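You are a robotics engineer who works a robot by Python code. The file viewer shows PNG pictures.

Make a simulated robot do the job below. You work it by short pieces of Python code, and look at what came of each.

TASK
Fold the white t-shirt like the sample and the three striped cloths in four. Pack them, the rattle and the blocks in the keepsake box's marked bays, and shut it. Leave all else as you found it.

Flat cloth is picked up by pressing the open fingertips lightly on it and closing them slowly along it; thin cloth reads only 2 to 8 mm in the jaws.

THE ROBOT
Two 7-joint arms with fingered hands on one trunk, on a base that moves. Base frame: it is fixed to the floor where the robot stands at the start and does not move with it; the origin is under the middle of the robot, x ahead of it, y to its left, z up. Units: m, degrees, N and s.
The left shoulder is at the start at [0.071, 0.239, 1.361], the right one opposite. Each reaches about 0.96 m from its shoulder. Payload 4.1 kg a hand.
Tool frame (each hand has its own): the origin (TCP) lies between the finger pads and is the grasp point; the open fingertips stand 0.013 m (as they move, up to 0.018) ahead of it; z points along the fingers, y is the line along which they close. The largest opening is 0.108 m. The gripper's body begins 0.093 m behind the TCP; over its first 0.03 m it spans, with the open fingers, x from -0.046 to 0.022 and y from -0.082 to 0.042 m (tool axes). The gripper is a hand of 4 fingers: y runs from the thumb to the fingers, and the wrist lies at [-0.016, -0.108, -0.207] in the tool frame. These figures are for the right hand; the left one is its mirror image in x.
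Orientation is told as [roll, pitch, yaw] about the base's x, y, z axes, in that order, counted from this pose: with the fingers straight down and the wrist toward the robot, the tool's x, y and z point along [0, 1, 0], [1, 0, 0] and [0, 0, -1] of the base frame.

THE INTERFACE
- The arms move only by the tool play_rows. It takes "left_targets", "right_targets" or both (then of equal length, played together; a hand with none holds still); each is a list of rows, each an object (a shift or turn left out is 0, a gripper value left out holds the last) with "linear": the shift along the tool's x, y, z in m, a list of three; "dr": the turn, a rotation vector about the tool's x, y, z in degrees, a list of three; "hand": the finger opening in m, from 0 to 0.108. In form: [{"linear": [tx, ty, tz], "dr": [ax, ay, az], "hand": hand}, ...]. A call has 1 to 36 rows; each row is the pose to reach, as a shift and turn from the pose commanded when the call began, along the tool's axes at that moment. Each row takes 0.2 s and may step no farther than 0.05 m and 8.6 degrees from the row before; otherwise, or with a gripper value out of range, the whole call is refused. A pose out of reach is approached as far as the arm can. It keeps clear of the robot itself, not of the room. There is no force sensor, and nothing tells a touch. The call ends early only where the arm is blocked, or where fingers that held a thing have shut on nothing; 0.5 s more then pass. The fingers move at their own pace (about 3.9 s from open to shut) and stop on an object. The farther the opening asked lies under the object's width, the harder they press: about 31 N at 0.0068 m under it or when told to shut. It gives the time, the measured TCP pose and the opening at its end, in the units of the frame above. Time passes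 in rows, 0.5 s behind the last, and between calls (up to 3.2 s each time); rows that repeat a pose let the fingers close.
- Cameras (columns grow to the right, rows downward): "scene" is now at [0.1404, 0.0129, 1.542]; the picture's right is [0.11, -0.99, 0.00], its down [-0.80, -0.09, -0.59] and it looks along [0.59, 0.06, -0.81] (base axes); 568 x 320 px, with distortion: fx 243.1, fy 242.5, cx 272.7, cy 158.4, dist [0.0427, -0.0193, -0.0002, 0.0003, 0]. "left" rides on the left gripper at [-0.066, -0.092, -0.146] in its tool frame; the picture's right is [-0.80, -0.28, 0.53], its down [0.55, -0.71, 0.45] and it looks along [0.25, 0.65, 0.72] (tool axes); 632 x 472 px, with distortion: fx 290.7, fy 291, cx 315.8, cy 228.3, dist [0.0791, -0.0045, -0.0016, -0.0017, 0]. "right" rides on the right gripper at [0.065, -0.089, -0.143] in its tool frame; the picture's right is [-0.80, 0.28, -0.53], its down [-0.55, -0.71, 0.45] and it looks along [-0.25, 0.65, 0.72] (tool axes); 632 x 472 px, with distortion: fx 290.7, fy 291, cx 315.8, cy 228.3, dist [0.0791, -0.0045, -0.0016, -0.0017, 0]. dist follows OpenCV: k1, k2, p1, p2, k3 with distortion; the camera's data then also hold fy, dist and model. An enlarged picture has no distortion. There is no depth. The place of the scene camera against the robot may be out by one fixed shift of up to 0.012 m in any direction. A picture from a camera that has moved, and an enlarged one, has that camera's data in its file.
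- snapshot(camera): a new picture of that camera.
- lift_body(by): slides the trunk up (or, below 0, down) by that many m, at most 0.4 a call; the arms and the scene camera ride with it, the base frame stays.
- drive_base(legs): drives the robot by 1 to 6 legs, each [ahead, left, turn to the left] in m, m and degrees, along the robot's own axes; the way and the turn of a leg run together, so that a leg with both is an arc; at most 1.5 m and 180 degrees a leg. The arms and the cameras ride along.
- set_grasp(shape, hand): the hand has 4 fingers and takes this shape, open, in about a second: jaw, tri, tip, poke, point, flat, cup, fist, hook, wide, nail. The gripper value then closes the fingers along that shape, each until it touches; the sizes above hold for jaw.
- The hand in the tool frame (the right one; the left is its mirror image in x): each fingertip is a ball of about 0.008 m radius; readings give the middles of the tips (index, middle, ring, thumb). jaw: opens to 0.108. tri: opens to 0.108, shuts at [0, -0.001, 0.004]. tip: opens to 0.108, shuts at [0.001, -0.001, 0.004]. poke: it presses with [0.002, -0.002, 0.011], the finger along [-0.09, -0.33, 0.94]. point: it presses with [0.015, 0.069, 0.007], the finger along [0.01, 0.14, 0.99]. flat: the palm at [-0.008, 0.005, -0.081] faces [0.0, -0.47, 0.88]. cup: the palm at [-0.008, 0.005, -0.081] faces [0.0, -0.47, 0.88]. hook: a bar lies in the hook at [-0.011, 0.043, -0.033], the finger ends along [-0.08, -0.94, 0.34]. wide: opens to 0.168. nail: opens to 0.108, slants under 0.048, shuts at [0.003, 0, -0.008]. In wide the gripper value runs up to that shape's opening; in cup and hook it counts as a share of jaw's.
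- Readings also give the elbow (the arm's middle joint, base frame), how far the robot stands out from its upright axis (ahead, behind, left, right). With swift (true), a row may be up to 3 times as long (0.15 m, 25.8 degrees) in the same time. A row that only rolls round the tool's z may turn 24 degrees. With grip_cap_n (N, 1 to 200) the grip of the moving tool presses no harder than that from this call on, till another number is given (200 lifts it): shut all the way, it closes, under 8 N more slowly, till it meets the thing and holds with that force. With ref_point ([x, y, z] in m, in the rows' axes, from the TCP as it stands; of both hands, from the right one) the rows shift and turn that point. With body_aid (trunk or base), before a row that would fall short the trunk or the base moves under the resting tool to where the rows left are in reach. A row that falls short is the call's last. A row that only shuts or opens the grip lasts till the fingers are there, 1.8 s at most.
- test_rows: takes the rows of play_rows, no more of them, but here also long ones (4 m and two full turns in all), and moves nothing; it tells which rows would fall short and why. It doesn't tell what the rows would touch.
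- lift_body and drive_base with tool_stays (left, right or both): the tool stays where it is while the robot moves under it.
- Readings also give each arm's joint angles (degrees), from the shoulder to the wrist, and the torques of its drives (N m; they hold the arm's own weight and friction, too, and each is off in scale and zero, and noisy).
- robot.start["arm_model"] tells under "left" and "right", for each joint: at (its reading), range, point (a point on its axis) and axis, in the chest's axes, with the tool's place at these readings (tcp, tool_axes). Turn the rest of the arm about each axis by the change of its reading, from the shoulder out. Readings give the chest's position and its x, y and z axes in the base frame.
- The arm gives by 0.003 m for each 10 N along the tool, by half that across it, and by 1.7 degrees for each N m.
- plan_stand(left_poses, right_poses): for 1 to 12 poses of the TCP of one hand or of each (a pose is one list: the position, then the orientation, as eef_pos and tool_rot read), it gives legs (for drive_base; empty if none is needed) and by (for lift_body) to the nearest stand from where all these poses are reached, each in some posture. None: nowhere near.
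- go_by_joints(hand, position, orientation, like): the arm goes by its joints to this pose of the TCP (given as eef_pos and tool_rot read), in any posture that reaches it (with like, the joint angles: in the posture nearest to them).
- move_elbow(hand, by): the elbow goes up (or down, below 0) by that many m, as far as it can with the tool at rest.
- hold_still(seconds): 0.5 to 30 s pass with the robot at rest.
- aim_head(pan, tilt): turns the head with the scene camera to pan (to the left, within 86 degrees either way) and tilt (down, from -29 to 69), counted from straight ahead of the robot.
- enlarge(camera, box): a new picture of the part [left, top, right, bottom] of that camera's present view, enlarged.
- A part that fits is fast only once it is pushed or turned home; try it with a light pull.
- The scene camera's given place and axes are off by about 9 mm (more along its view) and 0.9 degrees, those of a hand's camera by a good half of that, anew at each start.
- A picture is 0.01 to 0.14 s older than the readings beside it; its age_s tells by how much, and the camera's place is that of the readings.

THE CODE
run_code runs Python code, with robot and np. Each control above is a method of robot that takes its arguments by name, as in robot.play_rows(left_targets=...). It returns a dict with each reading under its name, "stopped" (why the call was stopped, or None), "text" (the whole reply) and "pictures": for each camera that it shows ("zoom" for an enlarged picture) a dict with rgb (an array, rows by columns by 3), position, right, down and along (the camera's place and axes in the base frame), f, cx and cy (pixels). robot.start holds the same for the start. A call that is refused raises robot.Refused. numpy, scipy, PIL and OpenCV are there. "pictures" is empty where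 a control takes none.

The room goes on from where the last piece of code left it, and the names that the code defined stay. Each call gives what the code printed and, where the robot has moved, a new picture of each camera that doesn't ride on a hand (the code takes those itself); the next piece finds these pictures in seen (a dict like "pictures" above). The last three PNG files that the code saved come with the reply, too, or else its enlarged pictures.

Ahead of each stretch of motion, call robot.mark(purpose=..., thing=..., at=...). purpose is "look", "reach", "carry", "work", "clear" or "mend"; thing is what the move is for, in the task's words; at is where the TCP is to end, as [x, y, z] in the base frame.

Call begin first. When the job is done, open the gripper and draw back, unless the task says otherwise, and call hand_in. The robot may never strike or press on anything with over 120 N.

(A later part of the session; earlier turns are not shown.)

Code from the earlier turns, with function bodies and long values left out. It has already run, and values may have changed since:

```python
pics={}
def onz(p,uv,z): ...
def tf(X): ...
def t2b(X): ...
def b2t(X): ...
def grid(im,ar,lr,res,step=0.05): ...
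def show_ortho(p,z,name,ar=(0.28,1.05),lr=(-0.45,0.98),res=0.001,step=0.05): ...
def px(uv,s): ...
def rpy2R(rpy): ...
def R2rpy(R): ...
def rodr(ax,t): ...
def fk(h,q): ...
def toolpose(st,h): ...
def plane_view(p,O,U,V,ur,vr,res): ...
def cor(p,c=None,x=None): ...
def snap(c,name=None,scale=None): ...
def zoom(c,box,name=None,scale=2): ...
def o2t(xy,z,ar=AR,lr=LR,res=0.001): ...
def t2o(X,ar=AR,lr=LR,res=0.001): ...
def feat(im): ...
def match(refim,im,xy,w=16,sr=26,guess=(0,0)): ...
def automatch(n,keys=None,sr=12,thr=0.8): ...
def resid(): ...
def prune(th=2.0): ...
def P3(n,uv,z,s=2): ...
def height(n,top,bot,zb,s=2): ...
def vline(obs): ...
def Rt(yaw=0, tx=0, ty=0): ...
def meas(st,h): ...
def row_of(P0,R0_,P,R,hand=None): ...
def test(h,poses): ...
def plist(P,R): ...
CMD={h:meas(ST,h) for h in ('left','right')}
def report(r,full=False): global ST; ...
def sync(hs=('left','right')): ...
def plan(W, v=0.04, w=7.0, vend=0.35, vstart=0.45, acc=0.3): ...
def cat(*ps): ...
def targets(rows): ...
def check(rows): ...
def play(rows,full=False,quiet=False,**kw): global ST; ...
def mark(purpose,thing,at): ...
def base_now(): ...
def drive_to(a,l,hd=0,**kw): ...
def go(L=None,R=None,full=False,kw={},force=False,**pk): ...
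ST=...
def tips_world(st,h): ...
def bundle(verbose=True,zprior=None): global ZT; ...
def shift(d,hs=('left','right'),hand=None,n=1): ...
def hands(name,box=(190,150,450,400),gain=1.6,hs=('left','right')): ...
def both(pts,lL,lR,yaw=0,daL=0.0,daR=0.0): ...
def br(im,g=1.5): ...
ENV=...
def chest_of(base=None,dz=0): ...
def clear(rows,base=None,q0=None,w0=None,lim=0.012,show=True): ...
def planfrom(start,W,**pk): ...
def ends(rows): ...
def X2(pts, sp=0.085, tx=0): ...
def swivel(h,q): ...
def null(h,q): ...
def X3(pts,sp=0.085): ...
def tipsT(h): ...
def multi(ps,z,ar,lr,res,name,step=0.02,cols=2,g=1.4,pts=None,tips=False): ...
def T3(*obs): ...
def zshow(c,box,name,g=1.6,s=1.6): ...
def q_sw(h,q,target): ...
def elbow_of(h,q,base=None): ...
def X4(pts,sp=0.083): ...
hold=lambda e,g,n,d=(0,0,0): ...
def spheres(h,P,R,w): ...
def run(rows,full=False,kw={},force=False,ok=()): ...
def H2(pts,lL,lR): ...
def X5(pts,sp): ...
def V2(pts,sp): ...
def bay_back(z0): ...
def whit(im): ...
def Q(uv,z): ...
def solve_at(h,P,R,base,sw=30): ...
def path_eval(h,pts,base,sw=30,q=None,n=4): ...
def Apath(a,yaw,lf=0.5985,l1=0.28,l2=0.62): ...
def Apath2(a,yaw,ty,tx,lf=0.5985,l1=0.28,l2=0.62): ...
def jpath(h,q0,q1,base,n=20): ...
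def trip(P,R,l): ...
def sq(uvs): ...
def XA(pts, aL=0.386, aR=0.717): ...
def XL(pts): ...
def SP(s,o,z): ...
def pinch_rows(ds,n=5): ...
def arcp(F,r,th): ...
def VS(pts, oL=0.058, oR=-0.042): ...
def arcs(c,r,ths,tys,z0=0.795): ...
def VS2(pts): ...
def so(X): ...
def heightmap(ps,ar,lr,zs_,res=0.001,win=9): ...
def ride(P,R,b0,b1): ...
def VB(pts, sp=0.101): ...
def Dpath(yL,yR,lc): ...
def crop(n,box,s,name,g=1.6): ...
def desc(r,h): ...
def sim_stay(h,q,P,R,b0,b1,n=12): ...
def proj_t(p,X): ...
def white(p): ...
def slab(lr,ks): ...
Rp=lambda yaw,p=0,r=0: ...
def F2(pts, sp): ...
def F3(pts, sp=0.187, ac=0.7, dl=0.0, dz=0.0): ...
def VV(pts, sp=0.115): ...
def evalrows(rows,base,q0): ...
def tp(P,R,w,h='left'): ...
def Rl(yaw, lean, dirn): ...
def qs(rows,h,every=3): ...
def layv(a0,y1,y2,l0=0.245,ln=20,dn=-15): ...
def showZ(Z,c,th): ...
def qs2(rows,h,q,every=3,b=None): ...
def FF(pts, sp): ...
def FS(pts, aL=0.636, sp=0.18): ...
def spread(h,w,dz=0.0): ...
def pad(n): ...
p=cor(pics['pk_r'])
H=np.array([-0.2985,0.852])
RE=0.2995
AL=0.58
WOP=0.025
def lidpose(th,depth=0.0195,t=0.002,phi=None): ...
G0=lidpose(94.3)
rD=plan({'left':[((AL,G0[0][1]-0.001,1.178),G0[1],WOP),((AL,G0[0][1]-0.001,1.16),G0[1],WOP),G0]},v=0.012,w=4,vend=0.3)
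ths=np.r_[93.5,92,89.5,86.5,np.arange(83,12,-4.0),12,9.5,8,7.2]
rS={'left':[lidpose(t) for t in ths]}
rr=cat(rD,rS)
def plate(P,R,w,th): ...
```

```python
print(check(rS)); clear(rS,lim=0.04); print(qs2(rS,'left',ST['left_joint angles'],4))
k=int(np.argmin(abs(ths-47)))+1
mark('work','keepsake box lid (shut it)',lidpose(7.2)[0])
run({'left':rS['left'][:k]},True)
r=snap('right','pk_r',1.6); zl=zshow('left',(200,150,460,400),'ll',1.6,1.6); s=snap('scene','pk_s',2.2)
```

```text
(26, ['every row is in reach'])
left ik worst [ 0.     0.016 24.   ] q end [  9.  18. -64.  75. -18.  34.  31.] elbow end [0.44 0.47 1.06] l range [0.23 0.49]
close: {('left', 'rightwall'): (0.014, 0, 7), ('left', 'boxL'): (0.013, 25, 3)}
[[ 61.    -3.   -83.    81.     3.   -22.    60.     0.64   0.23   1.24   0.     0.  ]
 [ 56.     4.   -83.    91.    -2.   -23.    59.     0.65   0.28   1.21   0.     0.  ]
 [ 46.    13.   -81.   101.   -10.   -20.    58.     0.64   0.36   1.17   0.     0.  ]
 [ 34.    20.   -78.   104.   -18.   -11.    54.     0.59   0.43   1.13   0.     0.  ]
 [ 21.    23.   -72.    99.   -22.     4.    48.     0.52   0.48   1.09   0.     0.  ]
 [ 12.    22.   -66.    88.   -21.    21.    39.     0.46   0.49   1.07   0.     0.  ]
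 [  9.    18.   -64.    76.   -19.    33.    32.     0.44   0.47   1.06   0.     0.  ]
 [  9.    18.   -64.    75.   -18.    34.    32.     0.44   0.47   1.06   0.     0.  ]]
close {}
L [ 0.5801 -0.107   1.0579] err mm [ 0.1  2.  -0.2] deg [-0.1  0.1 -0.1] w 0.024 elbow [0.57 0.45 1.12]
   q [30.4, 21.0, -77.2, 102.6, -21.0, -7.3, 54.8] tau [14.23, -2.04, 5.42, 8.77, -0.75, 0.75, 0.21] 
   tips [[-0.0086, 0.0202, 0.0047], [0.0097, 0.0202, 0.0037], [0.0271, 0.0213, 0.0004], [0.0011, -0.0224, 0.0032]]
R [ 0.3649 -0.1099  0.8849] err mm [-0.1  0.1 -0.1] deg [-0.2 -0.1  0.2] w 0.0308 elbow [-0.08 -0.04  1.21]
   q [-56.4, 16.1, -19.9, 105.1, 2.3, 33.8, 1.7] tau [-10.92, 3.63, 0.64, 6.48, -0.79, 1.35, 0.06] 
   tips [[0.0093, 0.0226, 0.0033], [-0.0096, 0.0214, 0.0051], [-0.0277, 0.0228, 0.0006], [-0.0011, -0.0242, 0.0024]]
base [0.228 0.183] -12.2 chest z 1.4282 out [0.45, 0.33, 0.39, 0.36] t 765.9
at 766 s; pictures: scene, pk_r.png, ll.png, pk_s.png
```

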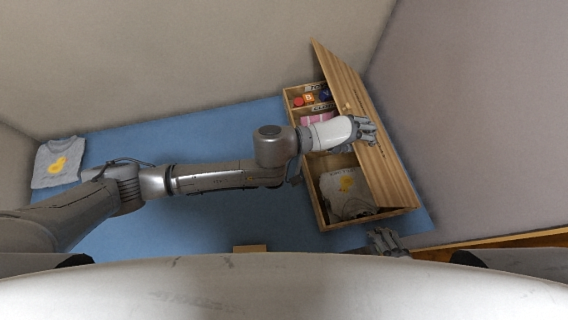

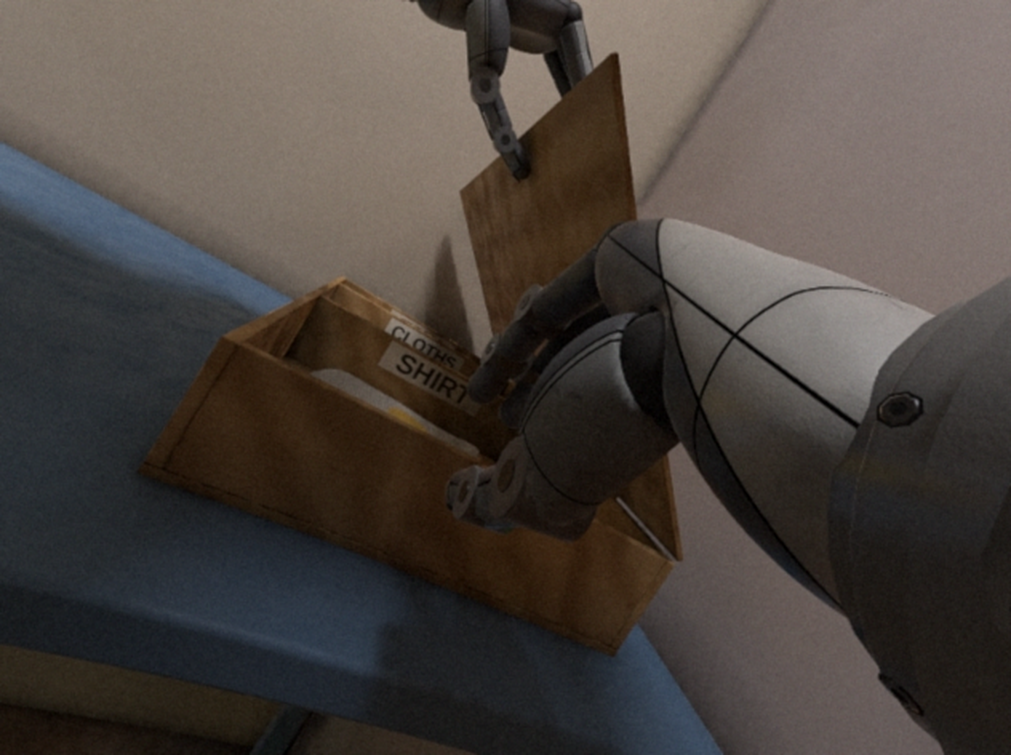

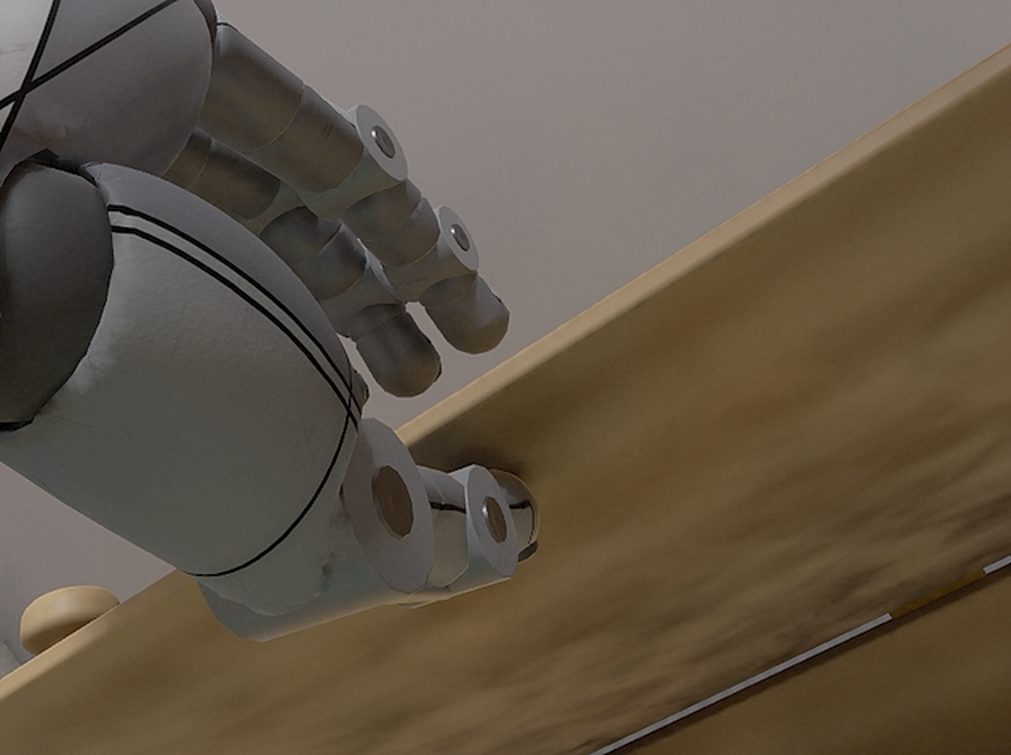

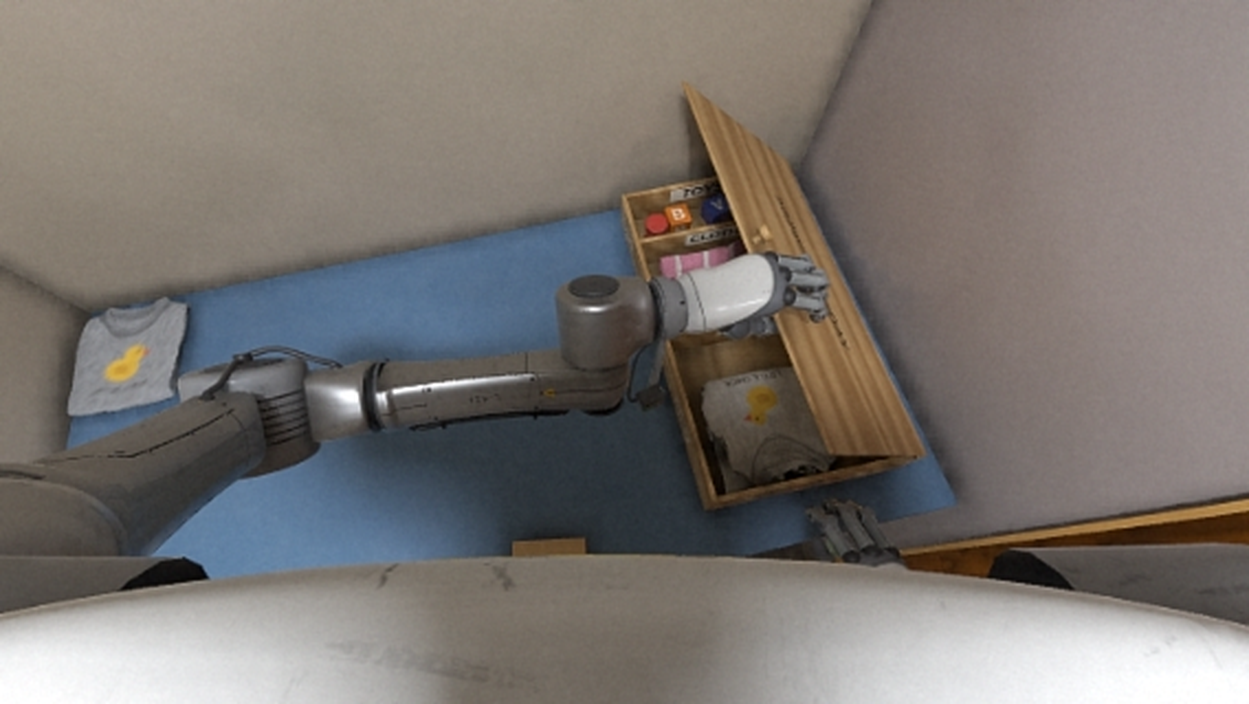

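```python
X,e=T3(('pk_r',(613,53),1.6),('pk_s',(829,455),2.2)); print(X,e,'radius',np.linalg.norm(X[1:]-H),'angle',np.degrees(np.arctan2(X[2]-H[1],X[1]-H[0])))
X,e=T3(('pk_r',(461,191),1.6),('pk_s',(684,83),2.2)); print(X,e,'radius',np.linalg.norm(X[1:]-H),'angle',np.degrees(np.arctan2(X[2]-H[1],X[1]-H[0])))
t=tipsT('left')[3]; print('thumb',t,'radius',np.linalg.norm(t[1:]-H),'angle',np.degrees(np.arctan2(t[2]-H[1],t[1]-H[0])))
```

```text
[ 0.4251 -0.0809  1.0621] [[-1.2, -0.2], [0.5, 0.0]] radius 0.3024760651687998 angle 43.99538389419398
[ 0.9587 -0.0839  1.0639] [[0.5, 0.2], [-0.4, 0.2]] radius 0.30158708526725747 angle 44.63728830446964
thumb [ 0.5811 -0.0937  1.0396] radius 0.27778860507214354 angle 42.48945203475069
at 766 s; pictures: none, as the robot has not moved
```

```python
rest={'left':[lidpose(t) for t in [45.5,42.5,38.5,34.5,30.5,26.5,22.5,18.5,15,12,9.7,8.2,7.4]]}
run(rest,True)
zr=zshow('right',(90,130,260,280),'lr',1.8,1.8); zl=zshow('left',(200,150,520,440),'ll',1.6,1.6); zs=zshow('scene',(270,70,440,245),'ls',1.4,2.0)
print(tipsT('left'))
```

```text
close {}
L [ 0.5797 -0.0197  0.8902] err mm [-0.3  1.4  0.2] deg [-0.  -0.2  0.1] w 0.024 elbow [0.44 0.48 1.06]
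   q [9.1, 17.6, -64.1, 74.9, -18.8, 33.4, 31.9] tau [8.81, -2.24, 2.91, 8.74, -0.37, 1.12, 0.16] 
   tips [[-0.0086, 0.0202, 0.0047], [0.0097, 0.0202, 0.0037], [0.0271, 0.0213, 0.0004], [0.0007, -0.021, 0.0034]]
R [ 0.3645 -0.1097  0.885 ] err mm [-0.5  0.3  0. ] deg [-0.2 -0.1  0.2] w 0.0308 elbow [-0.08 -0.04  1.21]
   q [-56.4, 16.1, -19.9, 105.1, 2.3, 33.8, 1.7] tau [-10.59, 4.46, 0.56, 6.22, -0.77, 1.37, 0.0] 
   tips [[0.0093, 0.0226, 0.0033], [-0.0096, 0.0214, 0.0051], [-0.0277, 0.0228, 0.0006], [-0.0011, -0.0242, 0.0024]]
base [0.228 0.183] -12.2 chest z 1.4282 out [0.43, 0.33, 0.41, 0.36] t 768.8
[[ 0.571  -0.0352  0.9039]
 [ 0.5893 -0.0345  0.9045]
 [ 0.6067 -0.0325  0.9073]
 [ 0.5804 -0.0103  0.8711]]
at 769 s; pictures: scene, lr.png, ll.png, ls.png
```

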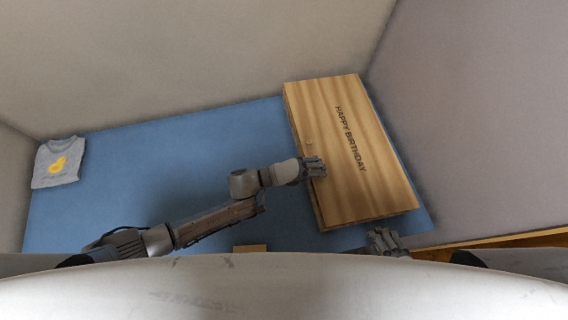

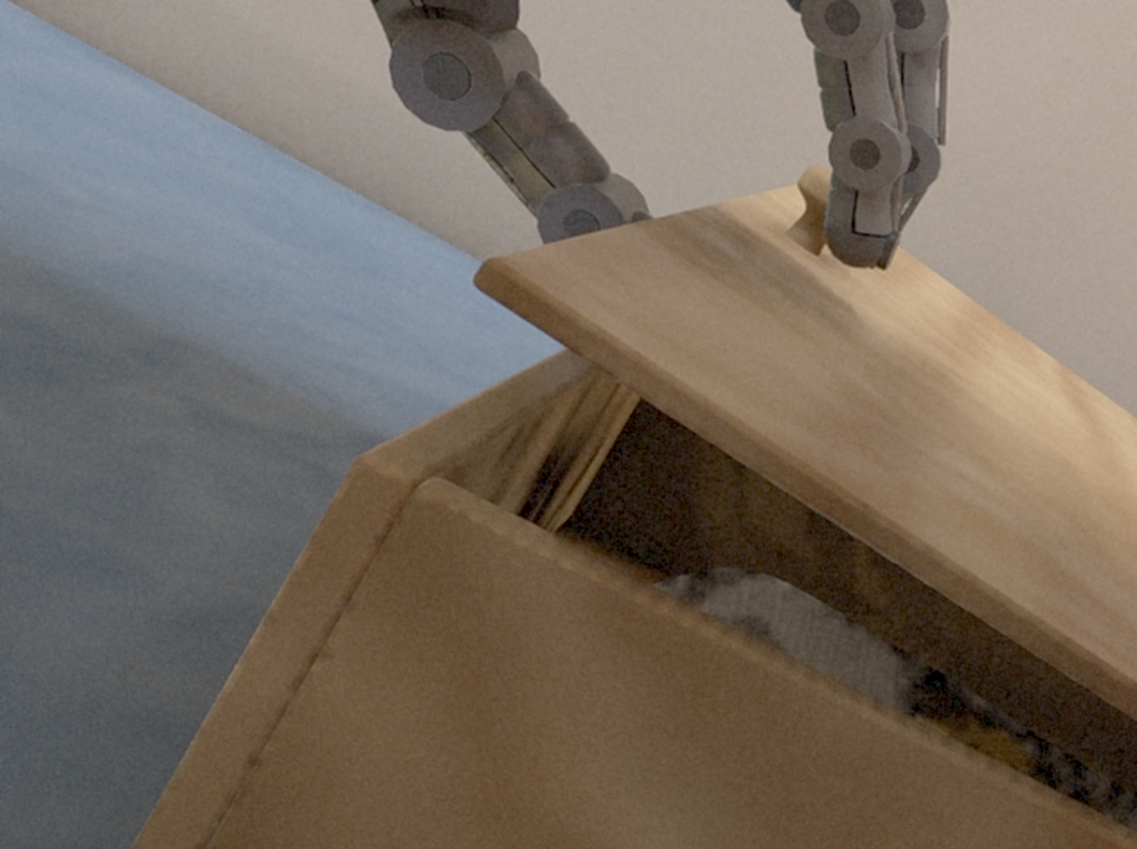

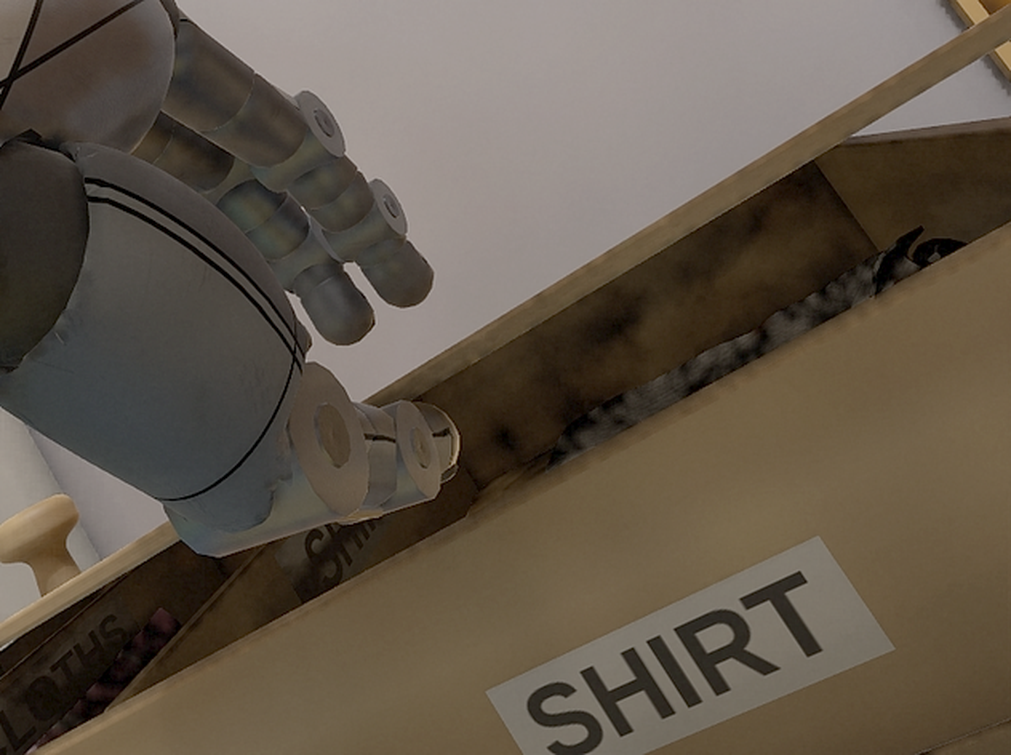

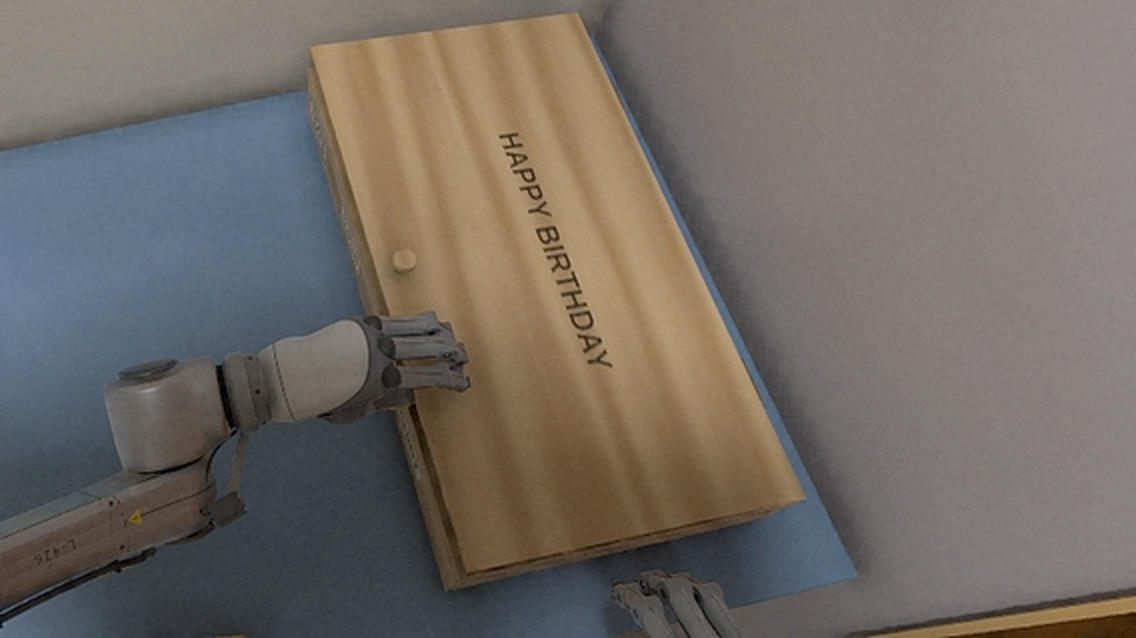

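```python
def onl(n,uv,l,s):
    p=cor(pics[n]); O=b2t(p['position']); A=b2t(onz(p,px(uv,s),0.5)); d=A-O
    return np.round(O+d*(l-O[1])/d[1],4)
print(b2t(pics['ll']['position']))
for l in (0.0,0.004):
    print(l,'rim',onl('ll',(800,338),l,1.6),onl('ll',(550,468),l,1.6),'lid bottom',onl('ll',(600,285),l,1.6),onl('ll',(815,162),l,1.6))
print('rim corner',T3(('lr',(357,456),1.8),('ls',(447,589),2)))
print('lid corner',T3(('lr',(484,260),1.8),('ls',(466,574),2)))
```

```text
[0.5153 0.1528 0.9003]
0.0 rim [0.5072 0.     0.8559] [0.5583 0.     0.8569] lid bottom [0.5309 0.     0.8816] [0.4885 0.     0.8806]
0.004 rim [0.5074 0.004  0.857 ] [0.5572 0.004  0.858 ] lid bottom [0.5306 0.004  0.8821] [0.4893 0.004  0.881 ]
rim corner (array([0.4216, 0.0088, 0.8544]), [[-30.3, -7.2], [3.3, -1.8]])
lid corner (array([0.4248, 0.0024, 0.8857]), [[-3.1, -0.9], [0.4, -0.2]])
at 769 s; pictures: none, as the robot has not moved
```

```python
T0=tipsT('left')[3]; P0,R0_=CMD['left']
tpath=[(-0.007,0.868),(-0.003,0.8655),(0.001,0.8642),(0.004,0.8635),(0.0065,0.8625),(0.0085,0.861),(0.0102,0.859),(0.0118,0.857),(0.0135,0.855),(0.017,0.854),(0.025,0.855)]
r1={'left':[(P0+np.array([0,l-T0[1],z-T0[2]]),R0_,WOP) for l,z in tpath],'right':[(CMD['right'][0],CMD['right'][1],None)]*len(tpath)}
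PR=CMD['right'][0]
W={'left':[((0.58,0.06,0.895),Rt(-85,0,48),0.07),((0.585,0.21,0.95),Rt(-55,0,25),0.07)],'right':[(PR+np.array([-0.012,0,0]),CMD['right'][1],0.07),(PR+np.array([-0.03,0,-0.002]),CMD['right'][1],0.07)]}
r2=planfrom(ends(r1),W,v=0.025,w=5.5,vend=0.3)
ENV['lidshut']=((0.421,0.964),(-0.3,0.003),(0.85,0.861))
print(check(cat(r1,r2))); clear(cat(r1,r2),lim=0.03)
mark('work','keepsake box lid (let it settle)',r1['left'][-1][0])
run({'left':r1['left']},ok=('lidshut','boxL'))
mark('clear','keepsake box lid',(0.585,0.21,0.95))
run(r2,True)
zr=zshow('right',(60,120,460,420),'lr',1.8,2.0); zl=zshow('left',(250,80,632,472),'ll',1.6,1.8); s=snap('scene','pk_s',2.2)
```

```text
(23, ['every row is in reach'])
left ik worst [ 0.     0.006 10.   ] q end [-13.  45. -56. 124. -27. -23.  46.] elbow end [0.33 0.66 1.15] l range [0.47 0.66]
right ik worst [ 0.  0. 22.] q end [-59.  17. -20. 104.   2.  37.   2.] elbow end [-0.09 -0.05  1.22] l range [-0.05 -0.05]
close: {('left', 'boxL'): (0.004, 6, 3), ('left', 'lidshut'): (-0.005, 4, 3)}
close {('left', 'boxL'): (0.004, 6, 3), ('left', 'lidshut'): (-0.005, 4, 3)}
L [0.5803 0.0139 0.8738] err mm [ 0.3 -0.2 -0.1] deg [ 0.1 -0.2  0.1] w 0.0243 elbow [0.44 0.49 1.06]
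R [ 0.3644 -0.1095  0.8851] err mm [-0.6  0.5  0.1] deg [-0.2 -0.   0.1] w 0.0308 elbow [-0.08 -0.04  1.21]
base [0.228 0.183] -12.2 chest z 1.4282 out [0.42, 0.33, 0.43, 0.36] t 772.0
close {}
L [0.585  0.2104 0.9496] err mm [ 0.   0.4 -0.4] deg [-0.2  0.1 -0.1] w 0.0704 elbow [0.34 0.67 1.14]
   q [-12.2, 45.0, -56.3, 123.6, -29.2, -23.3, 47.9] tau [1.3, 6.46, 2.45, 8.86, -0.99, 0.76, 0.11] 
   tips [[-0.0087, 0.0427, 0.0053], [0.0104, 0.0423, 0.0046], [0.0264, 0.0432, -0.0005], [0.0047, -0.0418, 0.0033]]
R [ 0.3346 -0.1099  0.8824] err mm [-0.4  0.1 -0.6] deg [-0.2 -0.   0.1] w 0.0686 elbow [-0.09 -0.05  1.22]
   q [-58.5, 17.3, -20.0, 103.1, 2.6, 38.2, 1.8] tau [-11.21, 3.92, 0.5, 5.9, -0.77, 1.24, -0.01] 
   tips [[0.0089, 0.0417, 0.0038], [-0.0103, 0.0426, 0.0054], [-0.0276, 0.0429, -0.0002], [-0.004, -0.0424, 0.0025]]
base [0.228 0.183] -12.2 chest z 1.4279 out [0.41, 0.34, 0.57, 0.36] t 775.6
at 776 s; pictures: scene, lr.png, ll.png, pk_s.png
```

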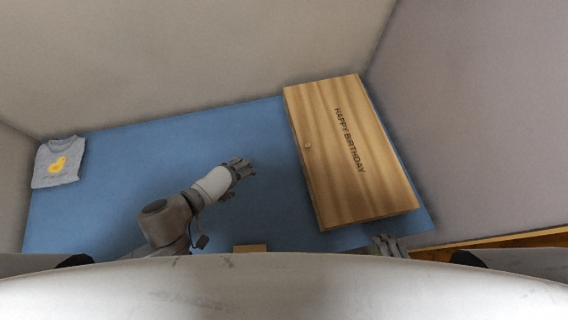

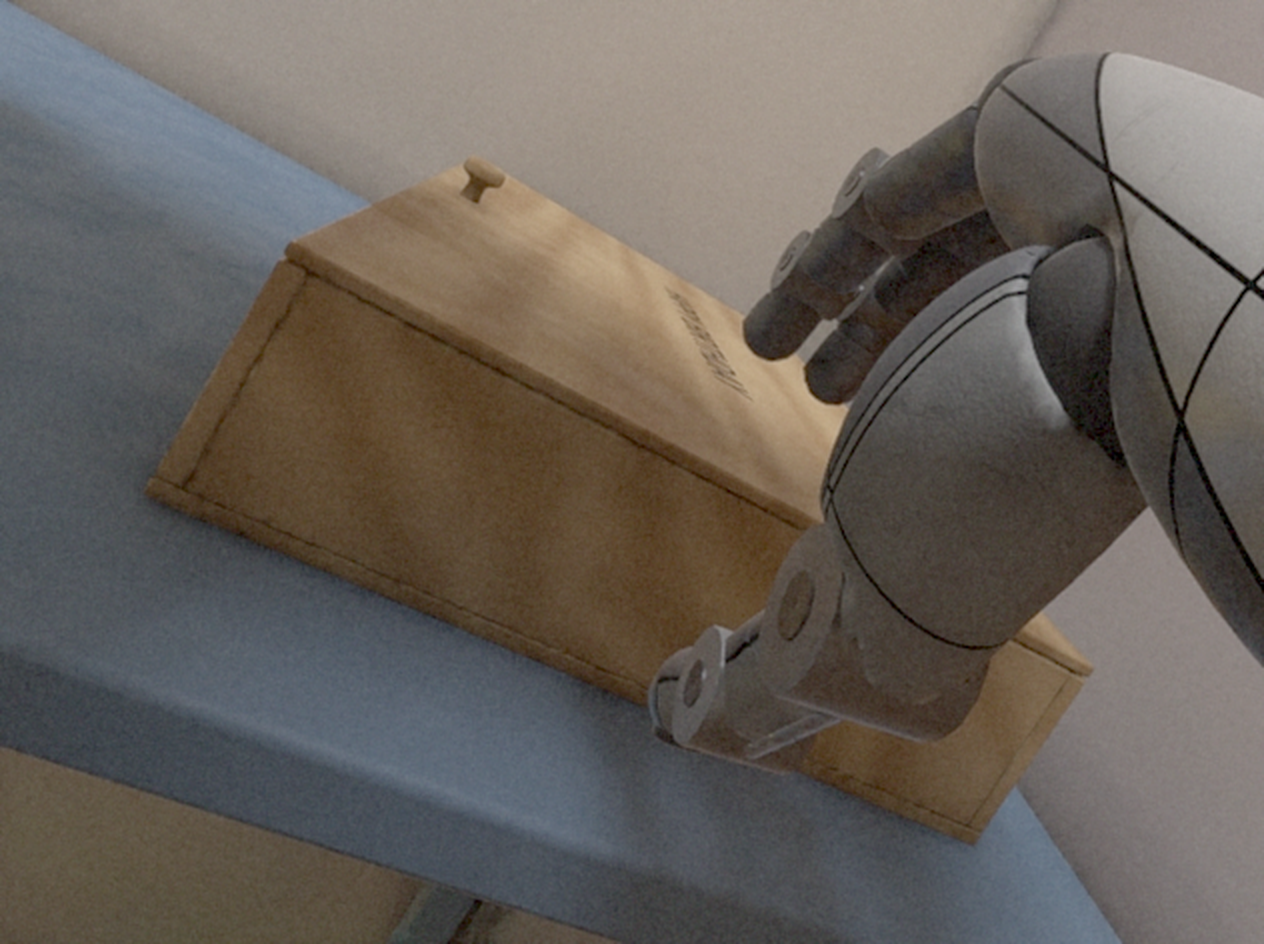

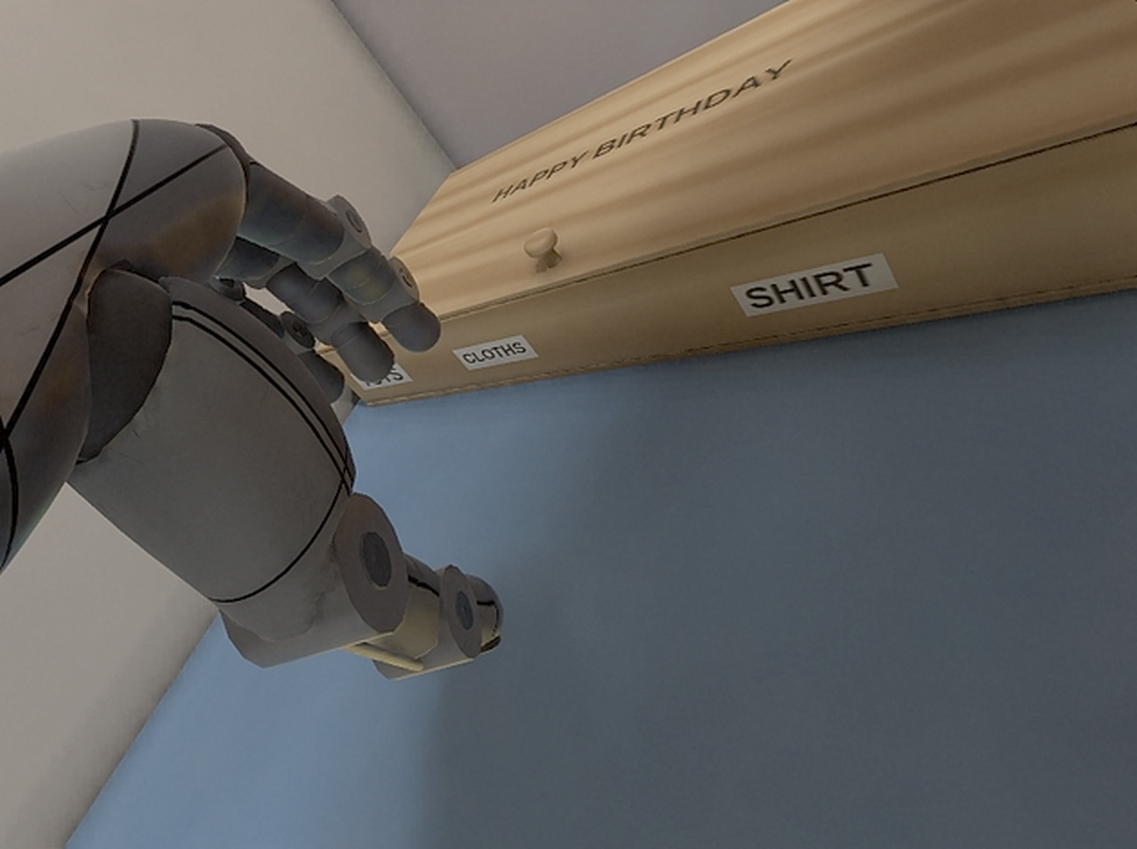

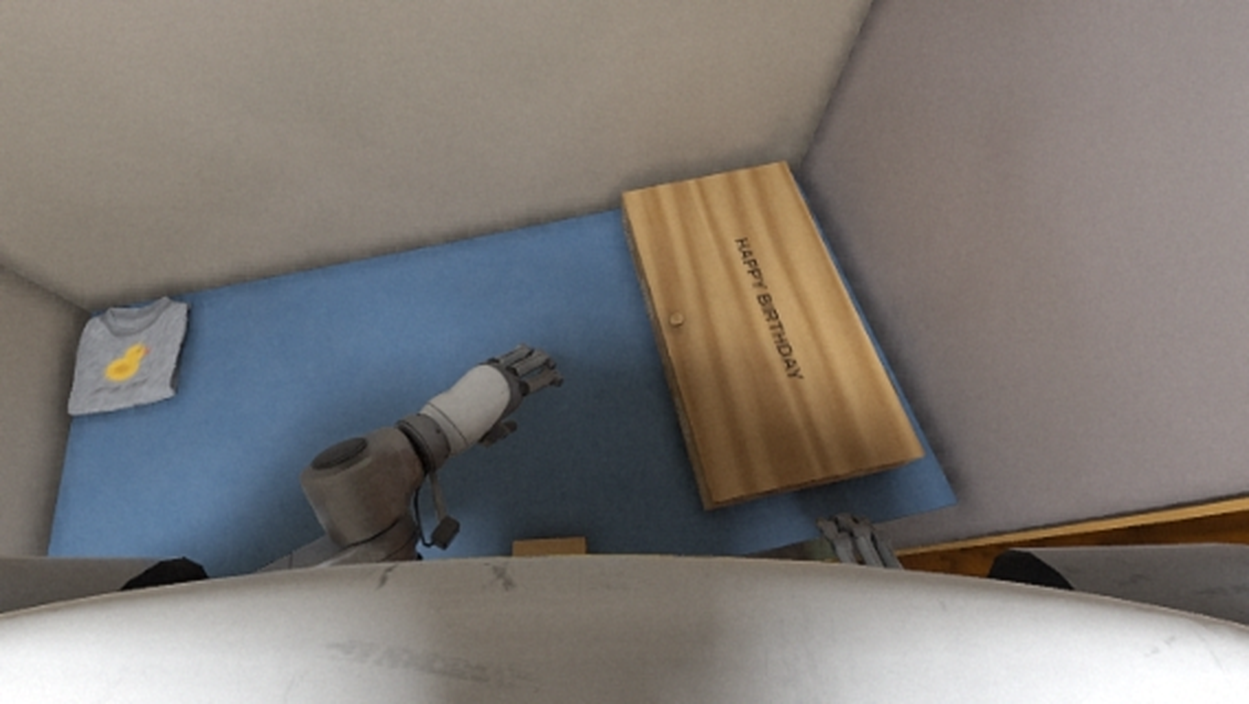

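Request:
hand_in()

```text
Handed in.
```

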